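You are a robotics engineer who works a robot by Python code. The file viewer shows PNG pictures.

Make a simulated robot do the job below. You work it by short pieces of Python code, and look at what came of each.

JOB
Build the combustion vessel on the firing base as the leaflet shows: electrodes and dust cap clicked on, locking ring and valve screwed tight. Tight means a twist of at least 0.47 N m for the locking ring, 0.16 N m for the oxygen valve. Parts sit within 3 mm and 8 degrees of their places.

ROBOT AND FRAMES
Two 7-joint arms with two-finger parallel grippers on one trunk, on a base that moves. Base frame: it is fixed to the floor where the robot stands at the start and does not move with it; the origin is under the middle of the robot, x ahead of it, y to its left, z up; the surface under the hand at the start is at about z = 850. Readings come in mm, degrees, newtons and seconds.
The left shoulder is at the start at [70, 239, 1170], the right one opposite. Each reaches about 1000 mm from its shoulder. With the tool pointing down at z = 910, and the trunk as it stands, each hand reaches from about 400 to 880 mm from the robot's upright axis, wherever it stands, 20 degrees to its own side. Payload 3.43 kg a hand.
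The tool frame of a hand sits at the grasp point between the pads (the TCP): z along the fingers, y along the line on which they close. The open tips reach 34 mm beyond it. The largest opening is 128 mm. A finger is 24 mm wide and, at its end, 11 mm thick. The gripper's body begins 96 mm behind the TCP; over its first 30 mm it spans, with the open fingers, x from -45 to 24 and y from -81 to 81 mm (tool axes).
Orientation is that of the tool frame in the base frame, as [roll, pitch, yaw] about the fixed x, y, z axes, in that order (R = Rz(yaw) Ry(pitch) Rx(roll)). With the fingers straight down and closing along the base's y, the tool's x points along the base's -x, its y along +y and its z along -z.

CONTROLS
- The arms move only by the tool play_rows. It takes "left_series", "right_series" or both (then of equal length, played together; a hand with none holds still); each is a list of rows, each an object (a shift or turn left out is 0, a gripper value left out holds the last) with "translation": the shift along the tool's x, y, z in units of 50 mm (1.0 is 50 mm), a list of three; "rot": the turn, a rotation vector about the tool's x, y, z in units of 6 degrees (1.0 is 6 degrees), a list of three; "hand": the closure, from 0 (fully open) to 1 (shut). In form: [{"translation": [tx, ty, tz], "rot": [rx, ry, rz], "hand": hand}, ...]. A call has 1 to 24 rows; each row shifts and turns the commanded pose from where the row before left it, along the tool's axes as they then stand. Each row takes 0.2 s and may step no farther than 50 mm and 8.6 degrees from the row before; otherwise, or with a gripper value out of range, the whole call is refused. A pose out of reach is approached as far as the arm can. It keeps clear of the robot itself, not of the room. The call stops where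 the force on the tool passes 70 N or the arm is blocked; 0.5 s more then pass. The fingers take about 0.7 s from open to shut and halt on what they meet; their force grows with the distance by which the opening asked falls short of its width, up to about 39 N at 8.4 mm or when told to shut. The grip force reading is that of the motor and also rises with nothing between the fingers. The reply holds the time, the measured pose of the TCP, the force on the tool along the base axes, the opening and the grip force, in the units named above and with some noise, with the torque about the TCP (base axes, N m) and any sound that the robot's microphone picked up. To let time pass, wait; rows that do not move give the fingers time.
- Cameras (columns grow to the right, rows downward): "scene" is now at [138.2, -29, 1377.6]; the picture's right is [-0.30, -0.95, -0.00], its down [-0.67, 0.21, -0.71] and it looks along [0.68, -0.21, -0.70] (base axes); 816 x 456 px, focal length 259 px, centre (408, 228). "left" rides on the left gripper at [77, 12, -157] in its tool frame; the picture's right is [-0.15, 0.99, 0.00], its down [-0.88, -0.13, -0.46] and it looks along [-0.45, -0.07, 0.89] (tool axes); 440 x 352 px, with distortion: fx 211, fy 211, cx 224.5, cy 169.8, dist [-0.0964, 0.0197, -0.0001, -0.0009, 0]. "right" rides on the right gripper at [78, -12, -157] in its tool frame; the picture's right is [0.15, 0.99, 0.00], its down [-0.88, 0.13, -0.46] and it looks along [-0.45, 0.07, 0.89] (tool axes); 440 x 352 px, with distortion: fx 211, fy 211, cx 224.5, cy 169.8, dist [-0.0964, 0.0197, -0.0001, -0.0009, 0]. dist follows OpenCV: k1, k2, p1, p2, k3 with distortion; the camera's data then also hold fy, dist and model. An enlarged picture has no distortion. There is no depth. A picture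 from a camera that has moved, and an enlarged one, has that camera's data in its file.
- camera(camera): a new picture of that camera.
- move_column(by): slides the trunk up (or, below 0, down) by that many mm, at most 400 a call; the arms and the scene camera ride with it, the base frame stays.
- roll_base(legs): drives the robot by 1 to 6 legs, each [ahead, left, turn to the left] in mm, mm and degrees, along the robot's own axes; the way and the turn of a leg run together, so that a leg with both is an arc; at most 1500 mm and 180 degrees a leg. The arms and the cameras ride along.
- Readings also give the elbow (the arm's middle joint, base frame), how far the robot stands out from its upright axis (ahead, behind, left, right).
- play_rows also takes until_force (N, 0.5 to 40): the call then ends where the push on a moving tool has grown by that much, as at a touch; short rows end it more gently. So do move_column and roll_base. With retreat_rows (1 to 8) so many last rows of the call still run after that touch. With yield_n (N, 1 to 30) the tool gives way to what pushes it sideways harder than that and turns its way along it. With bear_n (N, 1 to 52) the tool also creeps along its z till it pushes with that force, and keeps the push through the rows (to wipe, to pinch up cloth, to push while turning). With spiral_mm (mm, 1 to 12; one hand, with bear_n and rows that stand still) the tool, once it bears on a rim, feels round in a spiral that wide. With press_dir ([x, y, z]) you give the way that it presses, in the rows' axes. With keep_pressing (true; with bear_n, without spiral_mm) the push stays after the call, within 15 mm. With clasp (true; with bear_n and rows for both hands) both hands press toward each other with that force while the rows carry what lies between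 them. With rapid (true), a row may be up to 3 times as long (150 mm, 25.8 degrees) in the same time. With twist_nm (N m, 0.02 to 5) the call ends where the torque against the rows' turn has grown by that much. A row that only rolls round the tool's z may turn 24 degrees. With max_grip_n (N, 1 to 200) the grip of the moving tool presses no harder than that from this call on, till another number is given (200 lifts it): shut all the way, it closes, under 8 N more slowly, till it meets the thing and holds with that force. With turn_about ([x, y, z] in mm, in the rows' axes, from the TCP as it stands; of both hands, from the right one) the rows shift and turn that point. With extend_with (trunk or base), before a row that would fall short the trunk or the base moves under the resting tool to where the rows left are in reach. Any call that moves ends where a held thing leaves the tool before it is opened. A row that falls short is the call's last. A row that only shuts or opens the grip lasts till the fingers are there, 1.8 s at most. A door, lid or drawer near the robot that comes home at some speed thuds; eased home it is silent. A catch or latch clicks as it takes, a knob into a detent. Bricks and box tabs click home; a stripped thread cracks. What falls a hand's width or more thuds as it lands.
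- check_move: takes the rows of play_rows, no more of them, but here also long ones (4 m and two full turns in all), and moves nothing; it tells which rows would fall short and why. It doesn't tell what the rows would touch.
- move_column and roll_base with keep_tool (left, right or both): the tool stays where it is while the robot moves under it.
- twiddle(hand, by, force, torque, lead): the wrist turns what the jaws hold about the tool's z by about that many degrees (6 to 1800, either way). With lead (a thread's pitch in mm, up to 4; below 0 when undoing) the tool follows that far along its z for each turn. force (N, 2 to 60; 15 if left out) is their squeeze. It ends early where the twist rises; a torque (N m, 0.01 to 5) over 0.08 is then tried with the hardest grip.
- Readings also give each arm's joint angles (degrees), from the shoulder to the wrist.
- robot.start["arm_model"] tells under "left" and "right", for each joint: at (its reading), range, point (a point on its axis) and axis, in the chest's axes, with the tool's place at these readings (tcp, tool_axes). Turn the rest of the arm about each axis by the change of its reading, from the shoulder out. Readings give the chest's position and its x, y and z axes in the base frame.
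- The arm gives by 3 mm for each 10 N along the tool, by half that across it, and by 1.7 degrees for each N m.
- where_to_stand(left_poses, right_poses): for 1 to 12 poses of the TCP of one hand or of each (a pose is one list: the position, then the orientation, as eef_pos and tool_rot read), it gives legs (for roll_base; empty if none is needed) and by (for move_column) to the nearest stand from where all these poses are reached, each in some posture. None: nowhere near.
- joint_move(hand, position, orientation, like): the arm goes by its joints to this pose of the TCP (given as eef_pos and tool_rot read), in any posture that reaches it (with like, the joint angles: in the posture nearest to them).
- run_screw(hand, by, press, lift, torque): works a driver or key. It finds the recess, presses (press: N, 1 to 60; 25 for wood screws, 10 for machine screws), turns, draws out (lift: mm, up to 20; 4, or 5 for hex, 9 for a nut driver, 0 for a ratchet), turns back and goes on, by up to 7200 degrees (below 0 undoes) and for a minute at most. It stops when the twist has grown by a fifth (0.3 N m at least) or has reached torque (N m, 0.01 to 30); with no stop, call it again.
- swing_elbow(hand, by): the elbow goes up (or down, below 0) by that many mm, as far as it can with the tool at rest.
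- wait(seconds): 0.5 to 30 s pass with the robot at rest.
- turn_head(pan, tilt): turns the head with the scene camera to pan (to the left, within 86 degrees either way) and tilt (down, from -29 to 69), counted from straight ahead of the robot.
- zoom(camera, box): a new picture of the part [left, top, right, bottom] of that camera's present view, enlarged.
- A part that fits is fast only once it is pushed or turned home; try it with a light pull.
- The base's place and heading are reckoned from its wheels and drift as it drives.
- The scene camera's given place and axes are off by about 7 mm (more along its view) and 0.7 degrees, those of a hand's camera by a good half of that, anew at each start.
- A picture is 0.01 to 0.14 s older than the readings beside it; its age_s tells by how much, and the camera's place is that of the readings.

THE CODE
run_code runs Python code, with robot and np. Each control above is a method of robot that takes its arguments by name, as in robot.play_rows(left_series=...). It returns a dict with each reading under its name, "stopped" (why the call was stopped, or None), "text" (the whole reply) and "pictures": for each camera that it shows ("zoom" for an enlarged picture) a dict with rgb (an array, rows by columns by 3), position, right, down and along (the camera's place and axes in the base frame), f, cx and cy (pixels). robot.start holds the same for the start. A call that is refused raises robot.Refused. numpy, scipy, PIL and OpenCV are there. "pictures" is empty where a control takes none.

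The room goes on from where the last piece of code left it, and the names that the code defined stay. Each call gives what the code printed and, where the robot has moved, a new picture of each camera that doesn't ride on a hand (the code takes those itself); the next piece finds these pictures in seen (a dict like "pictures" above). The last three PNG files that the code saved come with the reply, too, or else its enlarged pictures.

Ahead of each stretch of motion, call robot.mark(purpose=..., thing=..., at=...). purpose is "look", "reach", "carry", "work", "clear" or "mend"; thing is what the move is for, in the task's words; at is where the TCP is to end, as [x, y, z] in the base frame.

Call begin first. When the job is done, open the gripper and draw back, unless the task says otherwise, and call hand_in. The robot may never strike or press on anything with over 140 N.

Request:
begin()

```text
The code runs in /workdir/runs/start0.
time_s: 0.0
left_eef_pos: [519.0, -61.1, 1177.4]
left_tool_rot: [179.9, -0.1, -179.9]
left_wrist_force: [-0.6, -0.6, -0.2]
left_torque: [-0.02, 0.01, 0.0]
left_opening: 127.9
left_gripper_force: 0.0
left_joint angles: [104.4, 5.9, -69.7, 90.5, -74.6, 110.9, -90.0]
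left_elbow: [484.1, 250.1, 1286.0]
right_eef_pos: [371.9, -460.0, 1200.2]
right_tool_rot: [180.0, -0.1, -180.0]
right_wrist_force: [0.7, 0.1, -0.5]
right_torque: [0.02, 0.02, 0.0]
right_opening: 128.2
right_gripper_force: 0.0
right_joint angles: [154.5, 76.4, -116.1, 118.0, -59.0, 115.3, -134.7]
right_elbow: [139.8, -650.2, 1279.6]
trunk travel left (down, up): [-650.0, 290.0]
robot x, y, heading: [1.3, 0.6, 0.3]
stands out: [583.0, 299.0, 321.0, 730.0]
chest position: [5.2, -1.9, 1169.7]
chest axes: [[1.0, 0.0, -0.0033], [0.0, 1.0, 0.0021], [0.0033, -0.0021, 1.0]]
head pan, tilt: [-17.4, 44.4]
at 0 s; pictures: scene
```

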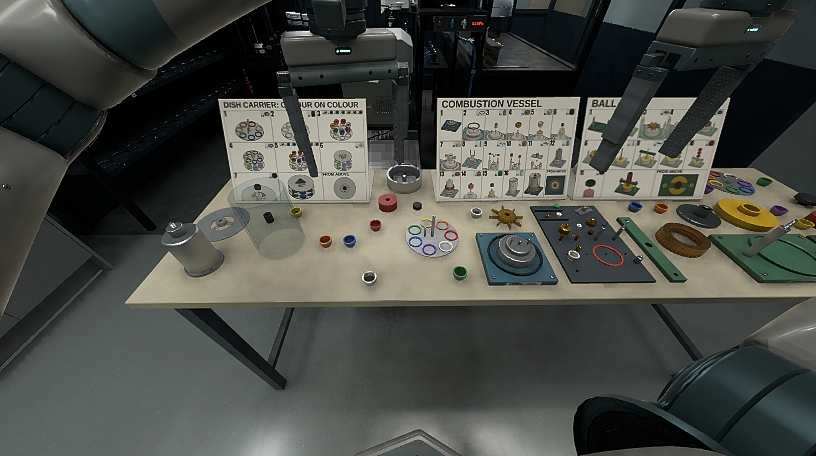

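```python
from PIL import Image
def save(p,name):
    Image.fromarray(p['rgb'] if isinstance(p,dict) else p).save(name)
r=robot.zoom(camera='scene',box=[430,90,585,205]); z=r['pictures']['zoom']; print(z['rgb'].shape,{k:v for k,v in z.items() if k!='rgb'}); save(z,'a.png')
r=robot.zoom(camera='scene',box=[460,195,680,295]); z=r['pictures']['zoom']; save(z,'b.png')
print(robot.start.keys())
print(robot.start['arm_model'])
```

```text
(456, 816, 3) {'position': array([ 138.2,  -29. , 1377.6]), 'right': array([-0.2988, -0.9543, -0.001 ]), 'down': array([-0.6695,  0.2103, -0.7124]), 'along': array([ 0.6801, -0.2122, -0.7018]), 'f': 1026.1, 'cx': 13.5, 'cy': 547.2, 'age_s': 0.092}
dict_keys(['stopped', 'text', 'time_s', 'left_eef_pos', 'left_tool_rot', 'left_wrist_force', 'left_torque', 'left_opening', 'left_gripper_force', 'left_joint angles', 'left_elbow', 'right_eef_pos', 'right_tool_rot', 'right_wrist_force', 'right_torque', 'right_opening', 'right_gripper_force', 'right_joint angles', 'right_elbow', 'trunk travel left (down, up)', 'robot x, y, heading', 'stands out', 'chest position', 'chest axes', 'head pan, tilt', 'pictures', 'arm_model'])
{'left': {'at': [104.36, 5.91, -69.69, 90.46, -74.65, 110.94, -90.04], 'range': [[-66.0, 170.0], [-23.0, 147.0], [-147.0, 147.0], [2.0, 144.0], [-164.0, 164.0], [-115.0, 115.0], [-172.0, 172.0]], 'point': [[66.1, 165.7, 0.2], [66.1, 241.8, 0.1], [189.8, 255.1, 32.2], [478.8, 255.7, 118.9], [510.0, 158.4, 165.9], [509.7, -55.2, 248.4], [510.0, -55.3, 193.4]], 'axis': [[0.0, -1.0, 0.0021], [-0.2513, 0.002, 0.9679], [-0.9628, -0.1034, -0.2498], [0.2703, -0.3471, -0.898], [0.0016, 0.9329, -0.3601], [1.0, 0.0006, 0.0059], [-0.0059, 0.0029, 1.0]], 'slides': [False, False, False, False, False, False, False], 'tcp': [511.0, -55.9, 12.4], 'tool_axes':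 [[-1.0, 0.0001, -0.0059], [0.0002, 1.0, -0.0029], [0.0059, -0.0029, -1.0]]}, 'right': {'at': [154.45, 76.45, -116.09, 118.04, -58.99, 115.34, -134.73], 'range': [[-66.0, 170.0], [-23.0, 147.0], [-147.0, 147.0], [2.0, 144.0], [-164.0, 164.0], [-115.0, 115.0], [-172.0, 172.0]], 'point': [[66.1, -160.9, 0.9], [66.1, -237.0, 1.1], [79.0, -361.9, 28.5], [134.3, -646.4, 112.2], [217.2, -601.8, 173.9], [362.3, -454.5, 272.1], [362.6, -454.7, 217.1]], 'axis': [[0.0, -1.0, 0.0021], [0.9037, -0.0009, -0.4282], [0.1004, -0.9717, 0.2138], [-0.6286, 0.1046, 0.7707], [0.6336, 0.6436, 0.4294], [-0.7104, 0.7037, -0.0064], [0.0057, -0.0034, -1.0]], 'slides': [False, False, False, False, False, False, False], 'tcp': [363.6, -455.3, 36.1], 'tool_axes': [[-1.0, -0.0001, -0.0057], [0.0, 1.0, -0.0034], [0.0057, -0.0034, -1.0]]}}
at 0 s; pictures: a.png, b.png
```

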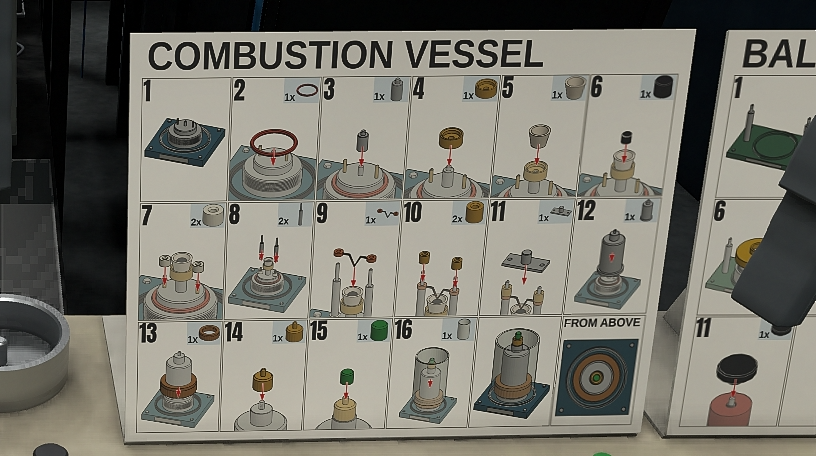

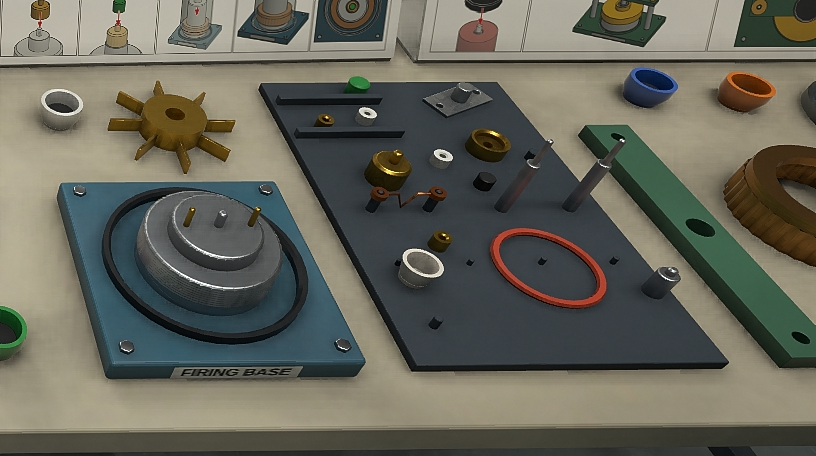

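```python
def zoom(box,name,cam='scene',scale=1):
    z=robot.zoom(camera=cam,box=box)['pictures']['zoom']
    im=Image.fromarray(z['rgb'])
    if scale!=1: im=im.resize((int(im.width*scale),int(im.height*scale)),Image.LANCZOS)
    im.save(name); return z
zoom([436,105,510,146],'a.png',scale=1.6)
zoom([505,105,579,146],'b.png',scale=1.6)
zoom([432,135,506,176],'c.png',scale=1.6)
```

```text
at 0 s; pictures: a.png, b.png, c.png
```

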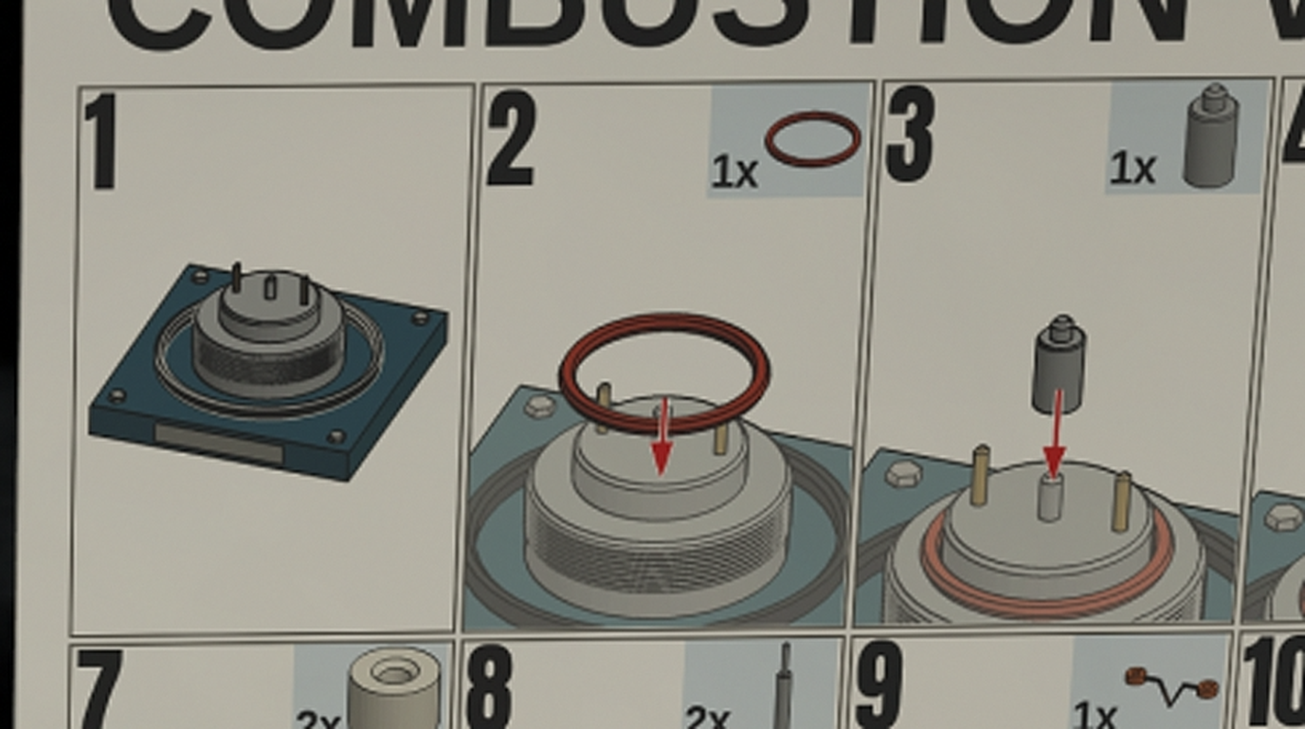

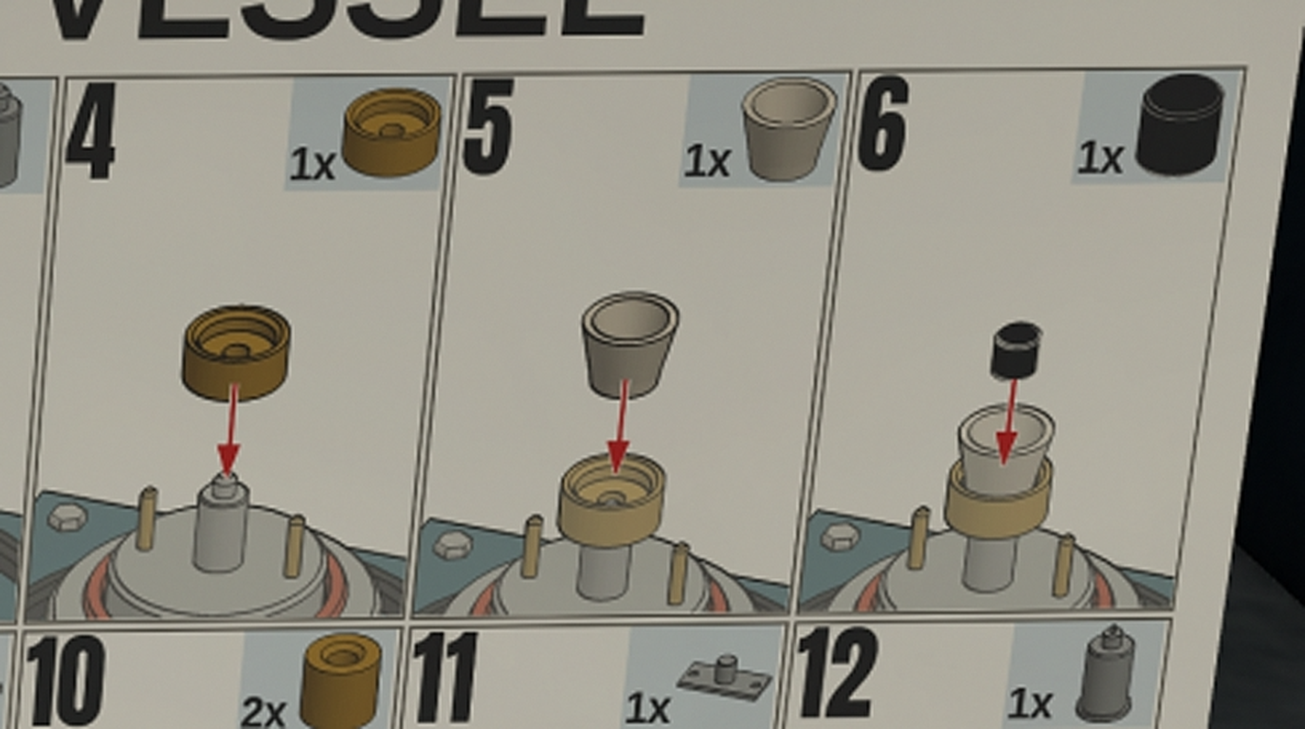

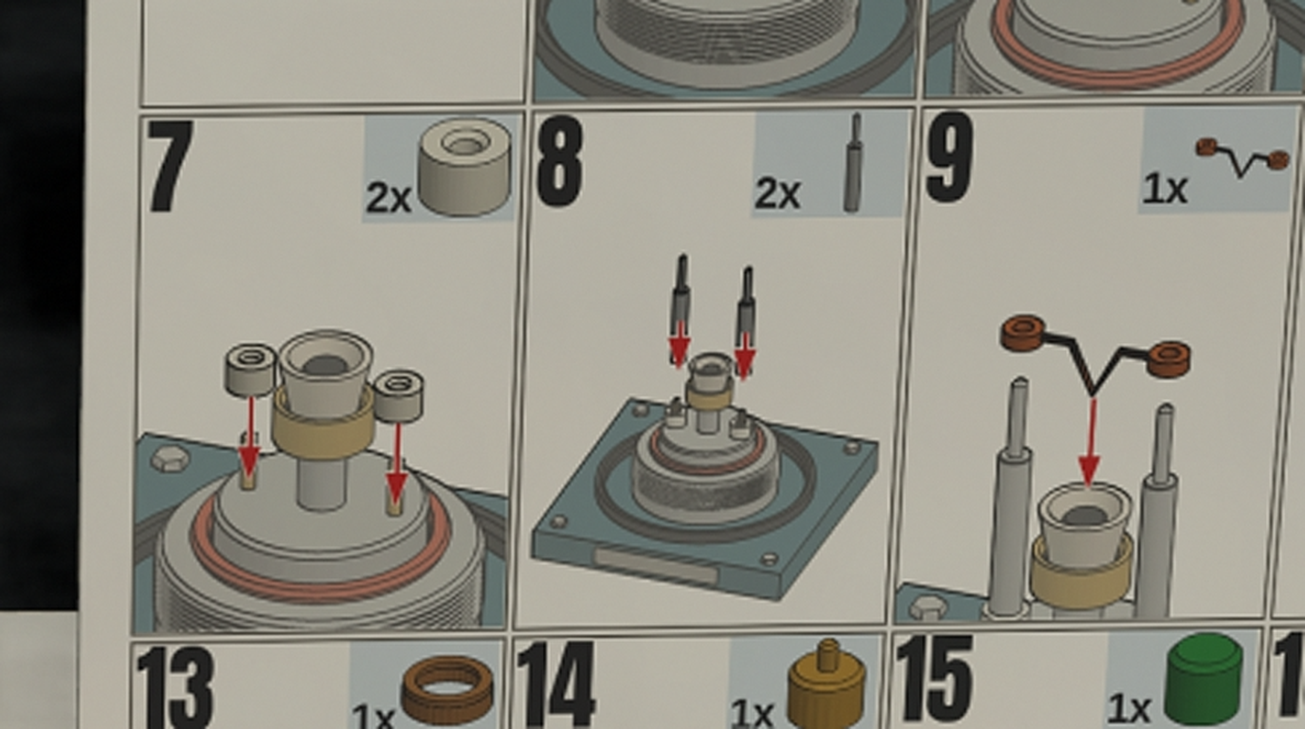

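```python
zoom([500,135,574,176],'a.png',scale=1.6)
zoom([432,163,506,204],'b.png',scale=1.6)
zoom([500,163,574,204],'c.png',scale=1.6)
```

```text
at 0 s; pictures: a.png, b.png, c.png
```

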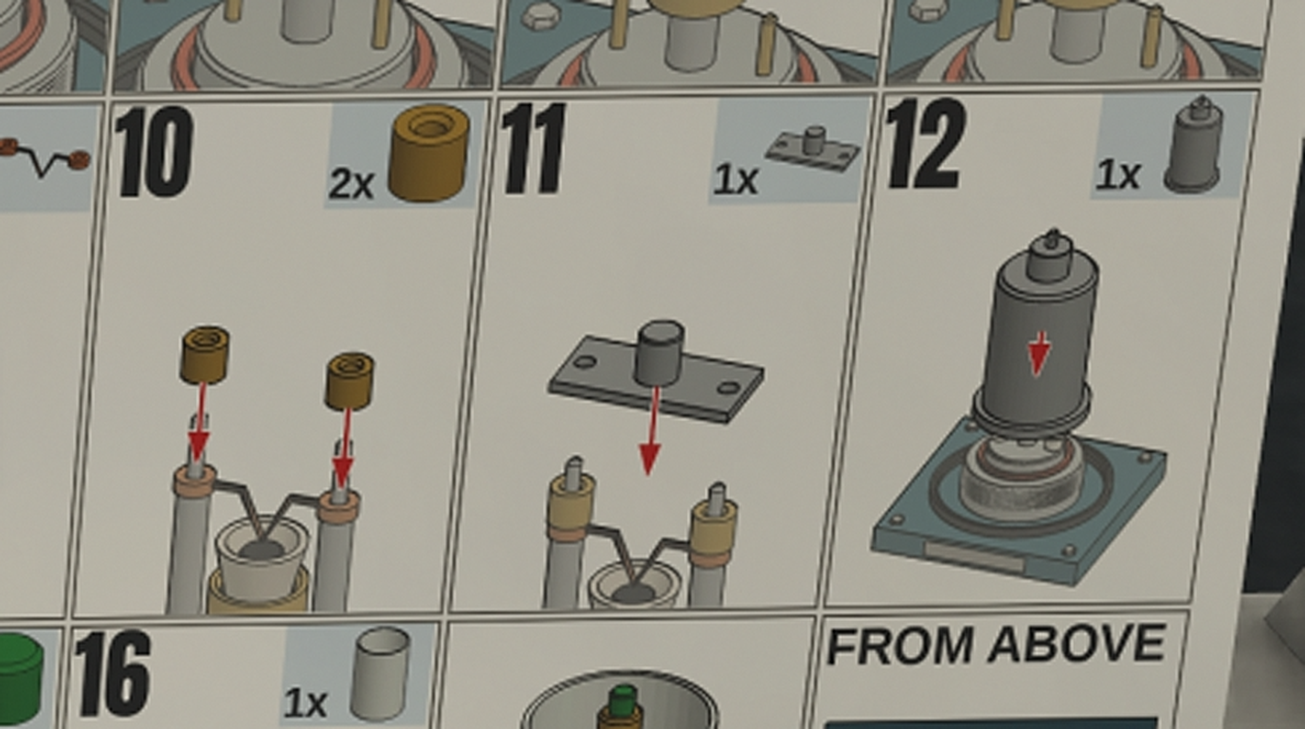

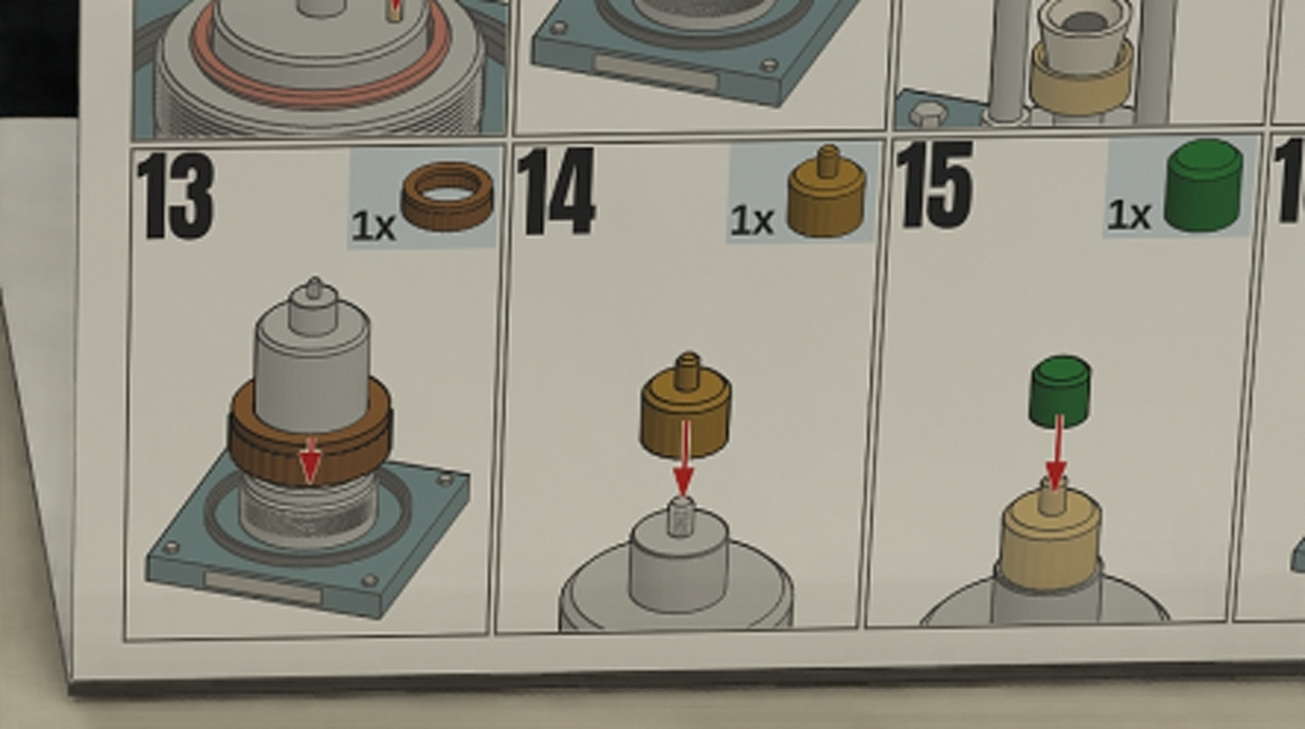

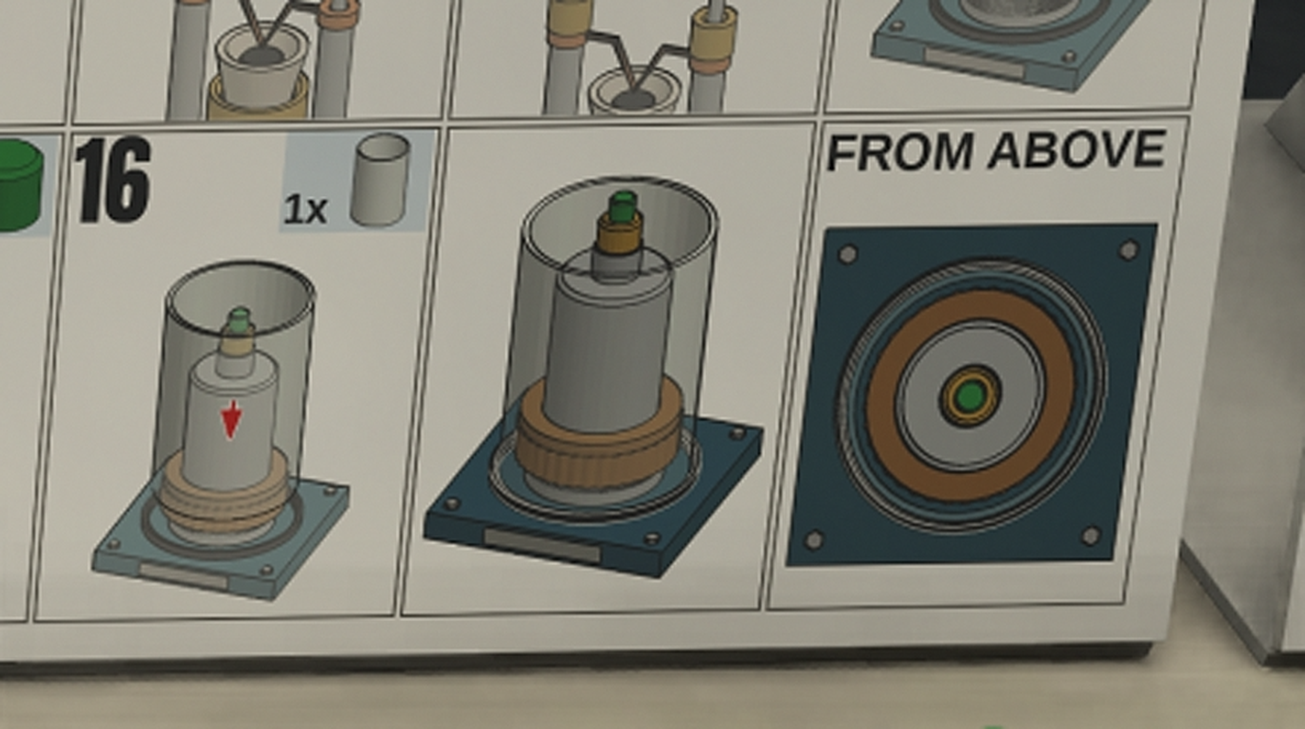

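```python
zoom([525,200,625,256],'a.png',scale=1.6)
zoom([550,232,660,293],'b.png',scale=1.6)
zoom([150,170,350,285],'c.png',scale=1.6)
```

```text
at 0 s; pictures: a.png, b.png, c.png
```

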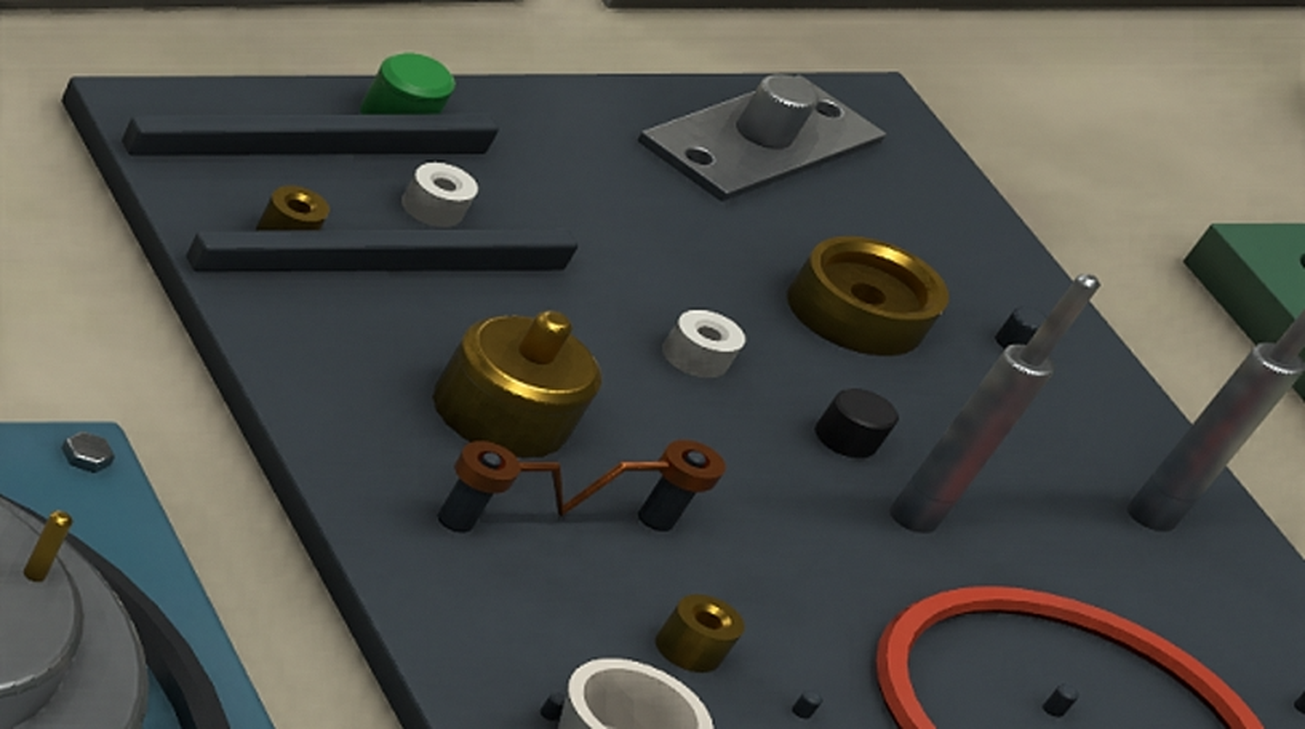

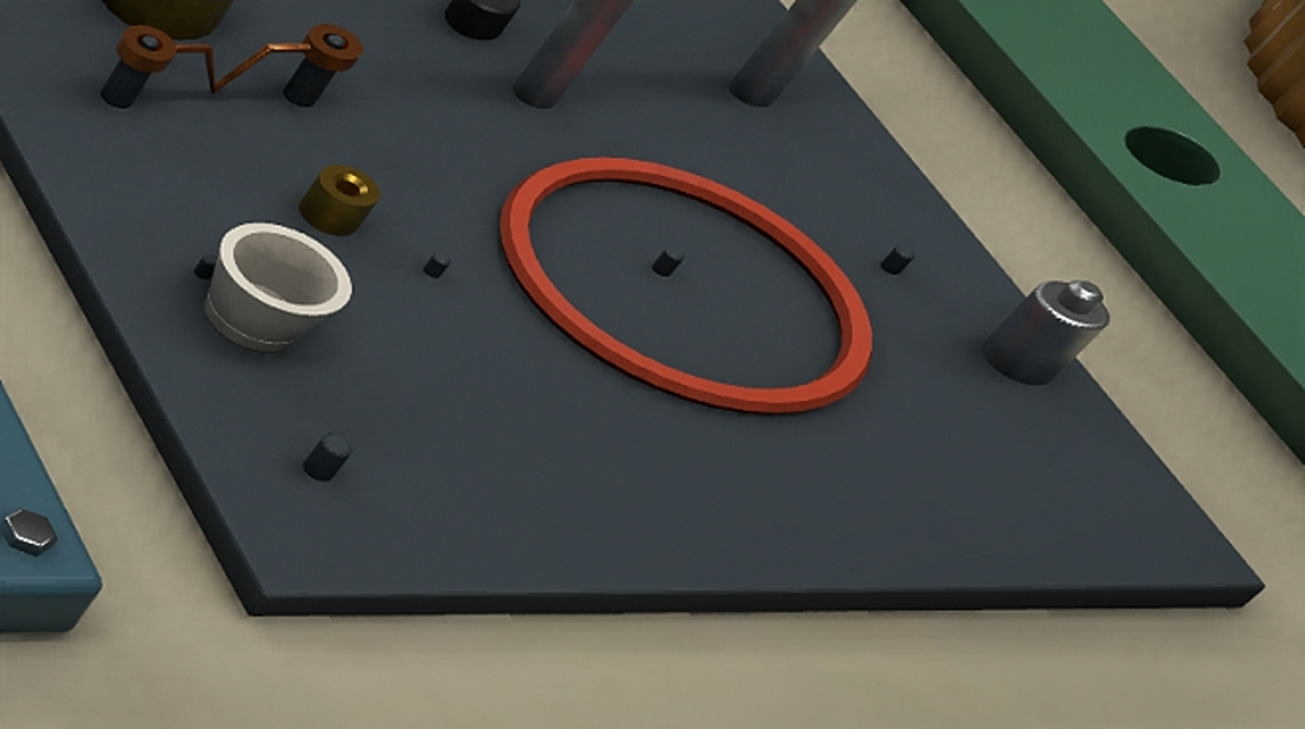

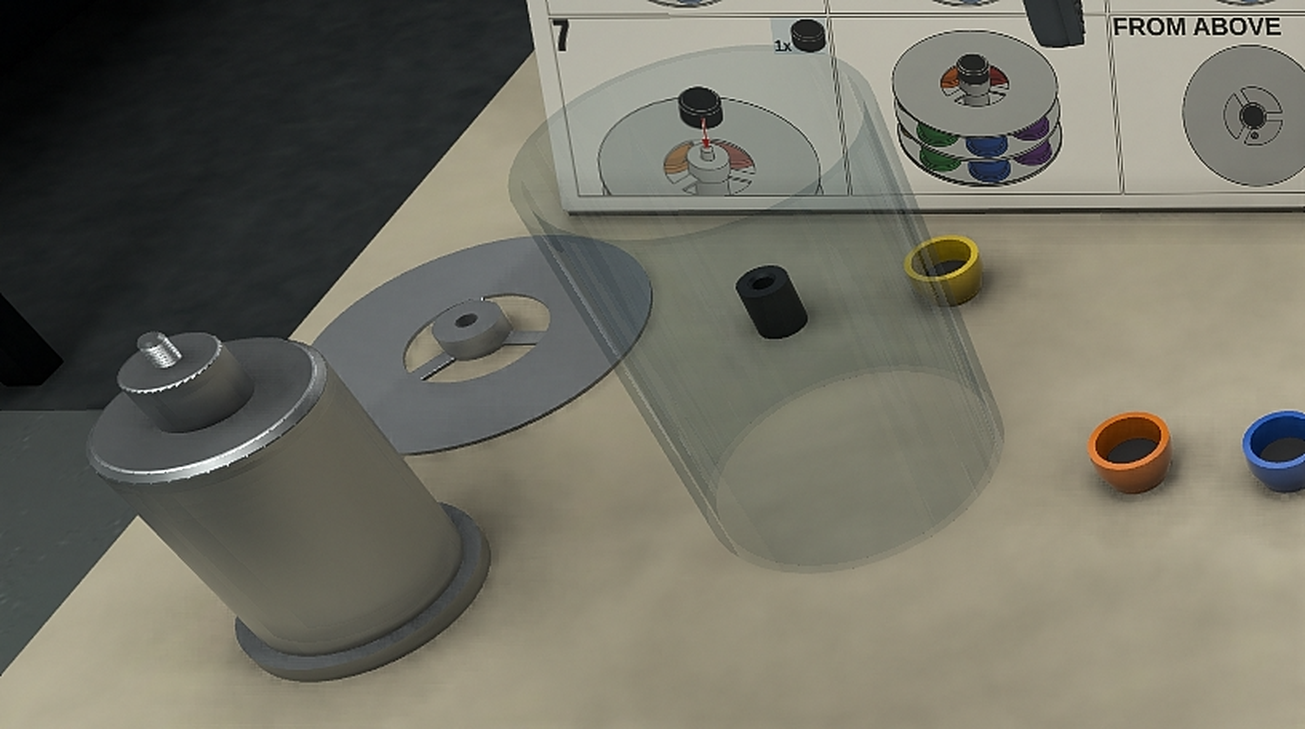

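```python
zoom([466,225,576,290],'a.png',scale=1.6)
zoom([620,165,816,290],'b.png',scale=1.6)
pl=robot.camera(camera='left')['pictures']['left']; pr=robot.camera(camera='right')['pictures']['right']
print({k:v for k,v in pl.items() if k!='rgb'})
Image.fromarray(np.hstack([pl['rgb'],pr['rgb']])).resize((1760,704),Image.LANCZOS).save('c.png')
```

```text
{'position': array([ 441.4,  -49.6, 1334.9]), 'right': array([ 1.451e-01,  9.894e-01, -1.000e-04]), 'down': array([ 0.8812, -0.1292,  0.4549]), 'along': array([ 0.45  , -0.066 , -0.8905]), 'f': 211.0, 'cx': 224.5, 'cy': 169.8, 'fy': 211.0, 'dist': array([-0.0964,  0.0197, -0.0001, -0.0009,  0.    ]), 'model': 'radial', 'age_s': 0.09}
at 0 s; pictures: a.png, b.png, c.png
```

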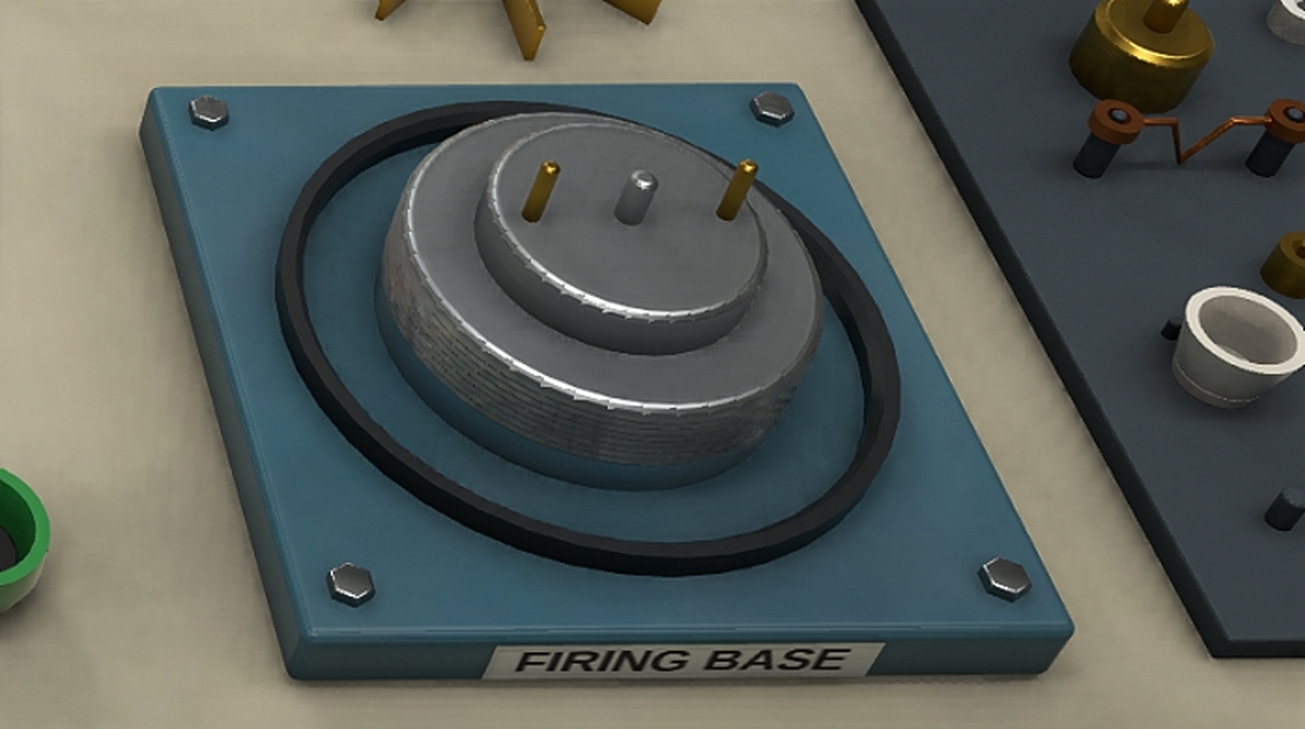

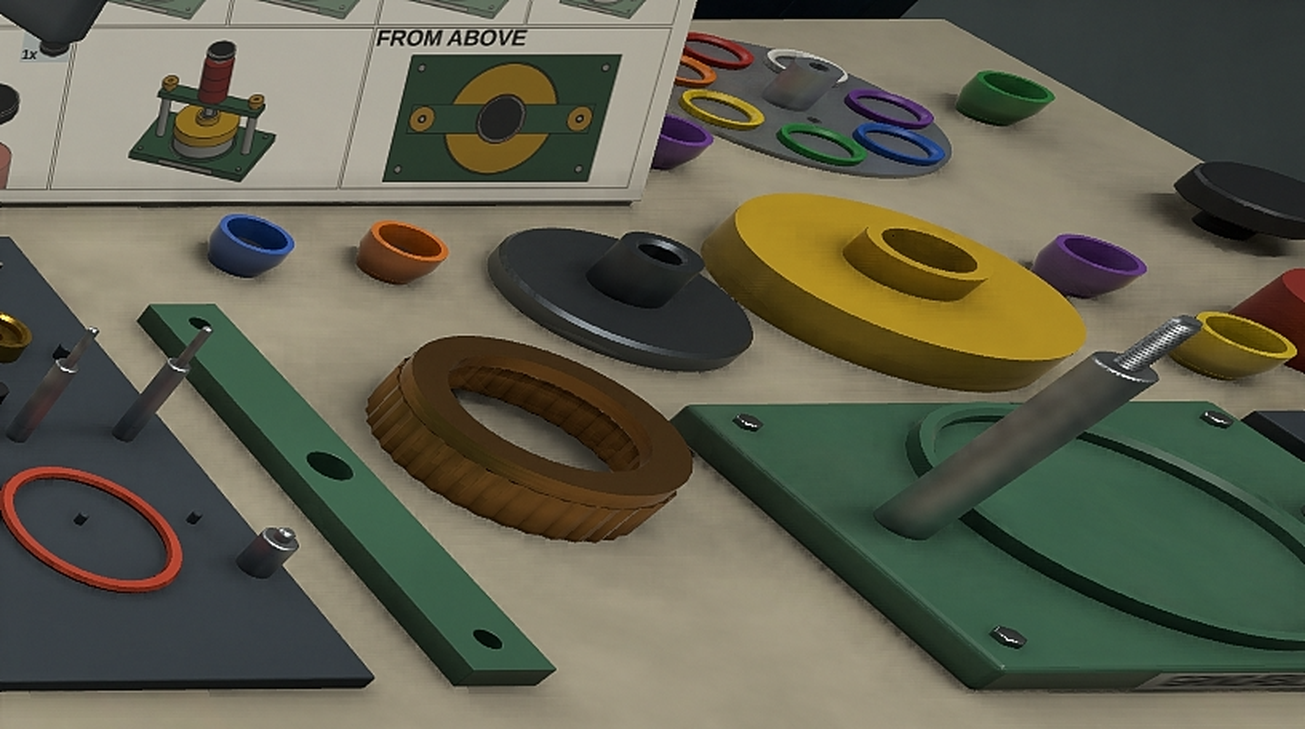

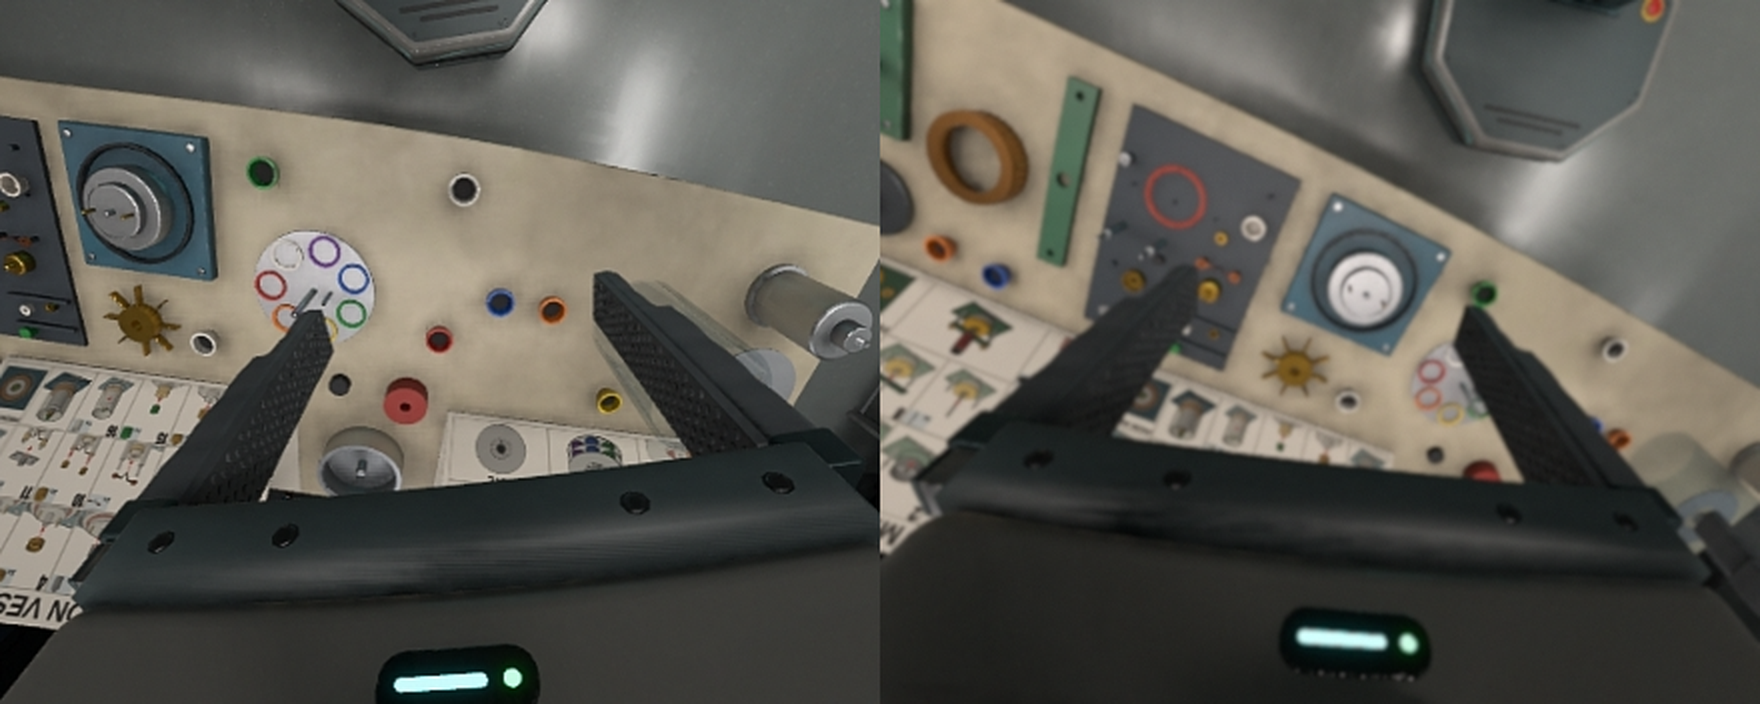

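```python
import cv2, time, pickle
from scipy.spatial.transform import Rotation as Rot
from scipy.optimize import least_squares
np.set_printoptions(precision=2,suppress=True,linewidth=160)
def ray(p,u,v):
    if 'dist' in p and p.get('dist') is not None and np.any(np.abs(p['dist'])>0):
        K=np.array([[p['f'],0,p['cx']],[0,p.get('fy',p['f']),p['cy']],[0,0,1.]])
        x,y=cv2.undistortPointsIter(np.array([[[u,v]]],float),K,np.array(p['dist'],float),None,None,(3,50,1e-9))[0,0]
    else:
        x=(u-p['cx'])/p['f']; y=(v-p['cy'])/p['f']
    d=x*np.array(p['right'])+y*np.array(p['down'])+np.array(p['along'])
    return np.array(p['position'],float),d/np.linalg.norm(d)
def onz(p,u,v,z):
    o,d=ray(p,u,v); return o+d*(z-o[2])/d[2]
def proj(p,X):
    X=np.asarray(X,float); D=X-np.array(p['position'])
    x=D@np.array(p['right']); y=D@np.array(p['down']); w=D@np.array(p['along'])
    x=x/w;y=y/w
    if 'dist' in p and p.get('dist') is not None:
        k1,k2,p1,p2,k3=p['dist']; r2=x*x+y*y; s=1+k1*r2+k2*r2*r2+k3*r2**3
        x,y=x*s+2*p1*x*y+p2*(r2+2*x*x), y*s+p1*(r2+2*y*y)+2*p2*x*y
    return np.stack([x*p['f']+p['cx'],y*p['f']+p['cy']],-1)
def tri(rays):
    A=np.zeros((3,3));b=np.zeros(3)
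    for o,d in rays:
        M=np.eye(3)-np.outer(d,d);A+=M;b+=M@o
    X=np.linalg.solve(A,b)
    return X,[float(np.linalg.norm(np.cross(X-o,d))) for o,d in rays]
S0=robot.camera(camera='scene')['pictures']['scene']
for n,(u,v,z) in dict(base=(515,248,900),basec1=(476,233,865),basec2=(558,279,865),basec3=(491,280,865),basec4=(533,233,865),ring=(608,256,858),post=(636,264,856),cap=(557,210,865),baffle=(584,213,858),cruc=(573,259,856),lock=(683,240,865),shell=(204,266,850),shield=(282,242,850),tl=(127,303,850),tr=(816,296,850),leafl=(437,201,850),leafr=(566,200,850)).items():
    print(n,onz(S0,u,v,z))
print(robot.zoom(camera='right',box=[80,60,220,172])['pictures']['zoom']['rgb'].shape)
zoom([20,40,200,184],'a.png','right',2)
zoom([190,85,300,173],'b.png','right',2)
zoom([10,50,130,146],'c.png','left',2)
```

```text
base [ 456.59 -401.42  900.  ]
basec1 [ 559.73 -357.6   865.  ]
basec2 [ 366.28 -469.28  865.  ]
basec3 [ 410.95 -317.66  865.  ]
basec4 [ 512.49 -507.97  865.  ]
ring [ 389.29 -646.75  858.  ]
post [ 348.8  -694.96  856.  ]
cap [ 573.7  -638.51  865.  ]
baffle [ 543.47 -715.34  858.  ]
cruc [ 409.27 -555.67  856.  ]
lock [ 369.15 -876.36  865.  ]
shell [673.47 344.89 850.  ]
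shield [701.1  159.11 850.  ]
tl [609.59 485.65 850.  ]
tr [  157.83 -1013.28   850.  ]
leafl [ 740.52 -315.73  850.  ]
leafr [ 619.21 -718.78  850.  ]
(351, 440, 3)
at 0 s; pictures: a.png, b.png, c.png
```

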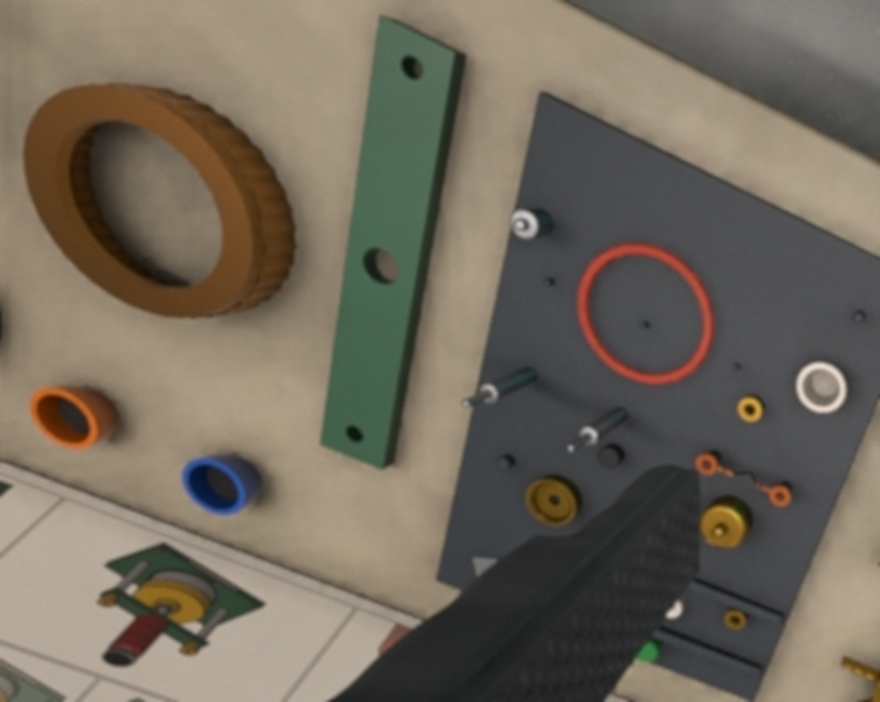

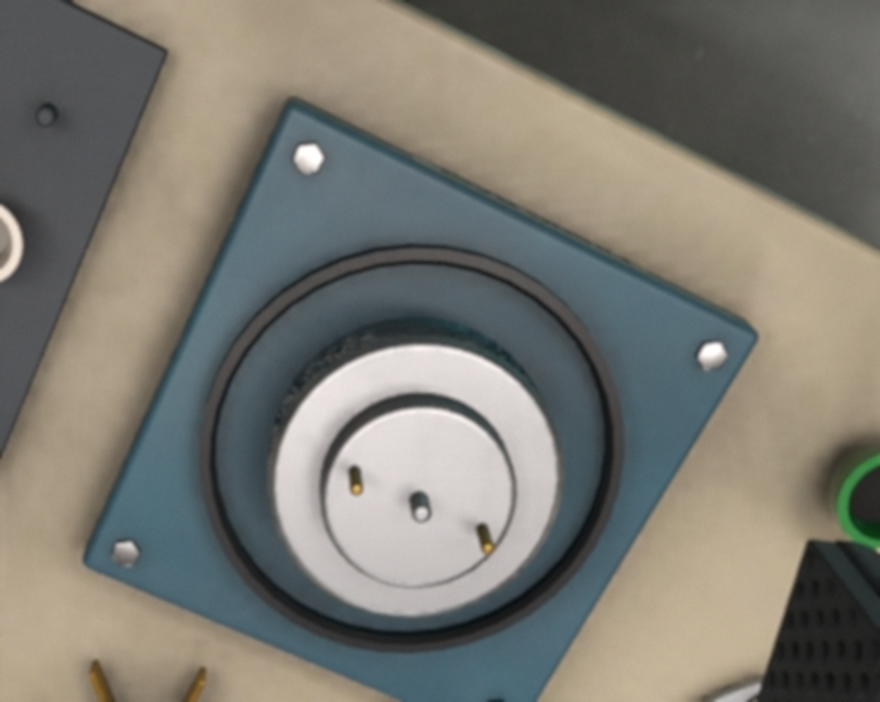

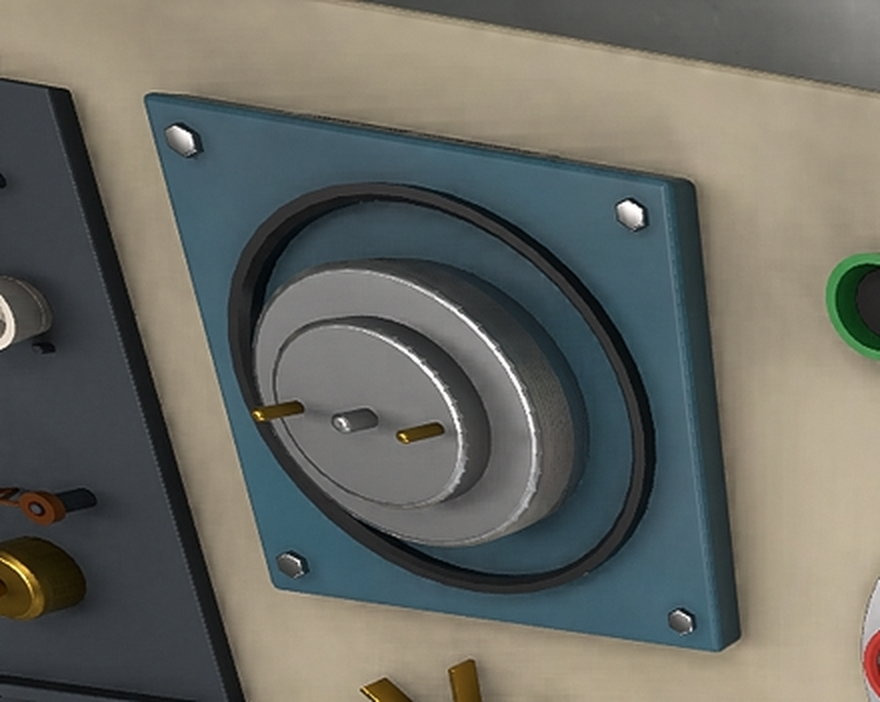

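```python
zoom([570,40,770,180],'a.png',scale=1.6)
zoom([260,60,460,180],'b.png',scale=1.6)
zoom([100,110,400,260],'c.png','left',3)
import inspect
print([m for m in dir(robot) if not m.startswith('_')])
for i in range(4):
    r=robot.camera(camera='right'); print(r.keys() if i==0 else '', r['pictures']['right']['position'], r['pictures']['right']['along'])
print(r['text'])
```

```text
['Refused', 'start']
dict_keys(['stopped', 'text', 'taken', 'pictures']) [ 294.5 -471.6 1357.7] [ 0.45  0.07 -0.89]
 [ 294.5 -471.6 1357.7] [ 0.45  0.07 -0.89]
 [ 294.5 -471.6 1357.7] [ 0.45  0.07 -0.89]
 [ 294.5 -471.6 1357.7] [ 0.45  0.07 -0.89]
taken
at 0 s; pictures: a.png, b.png, c.png
```

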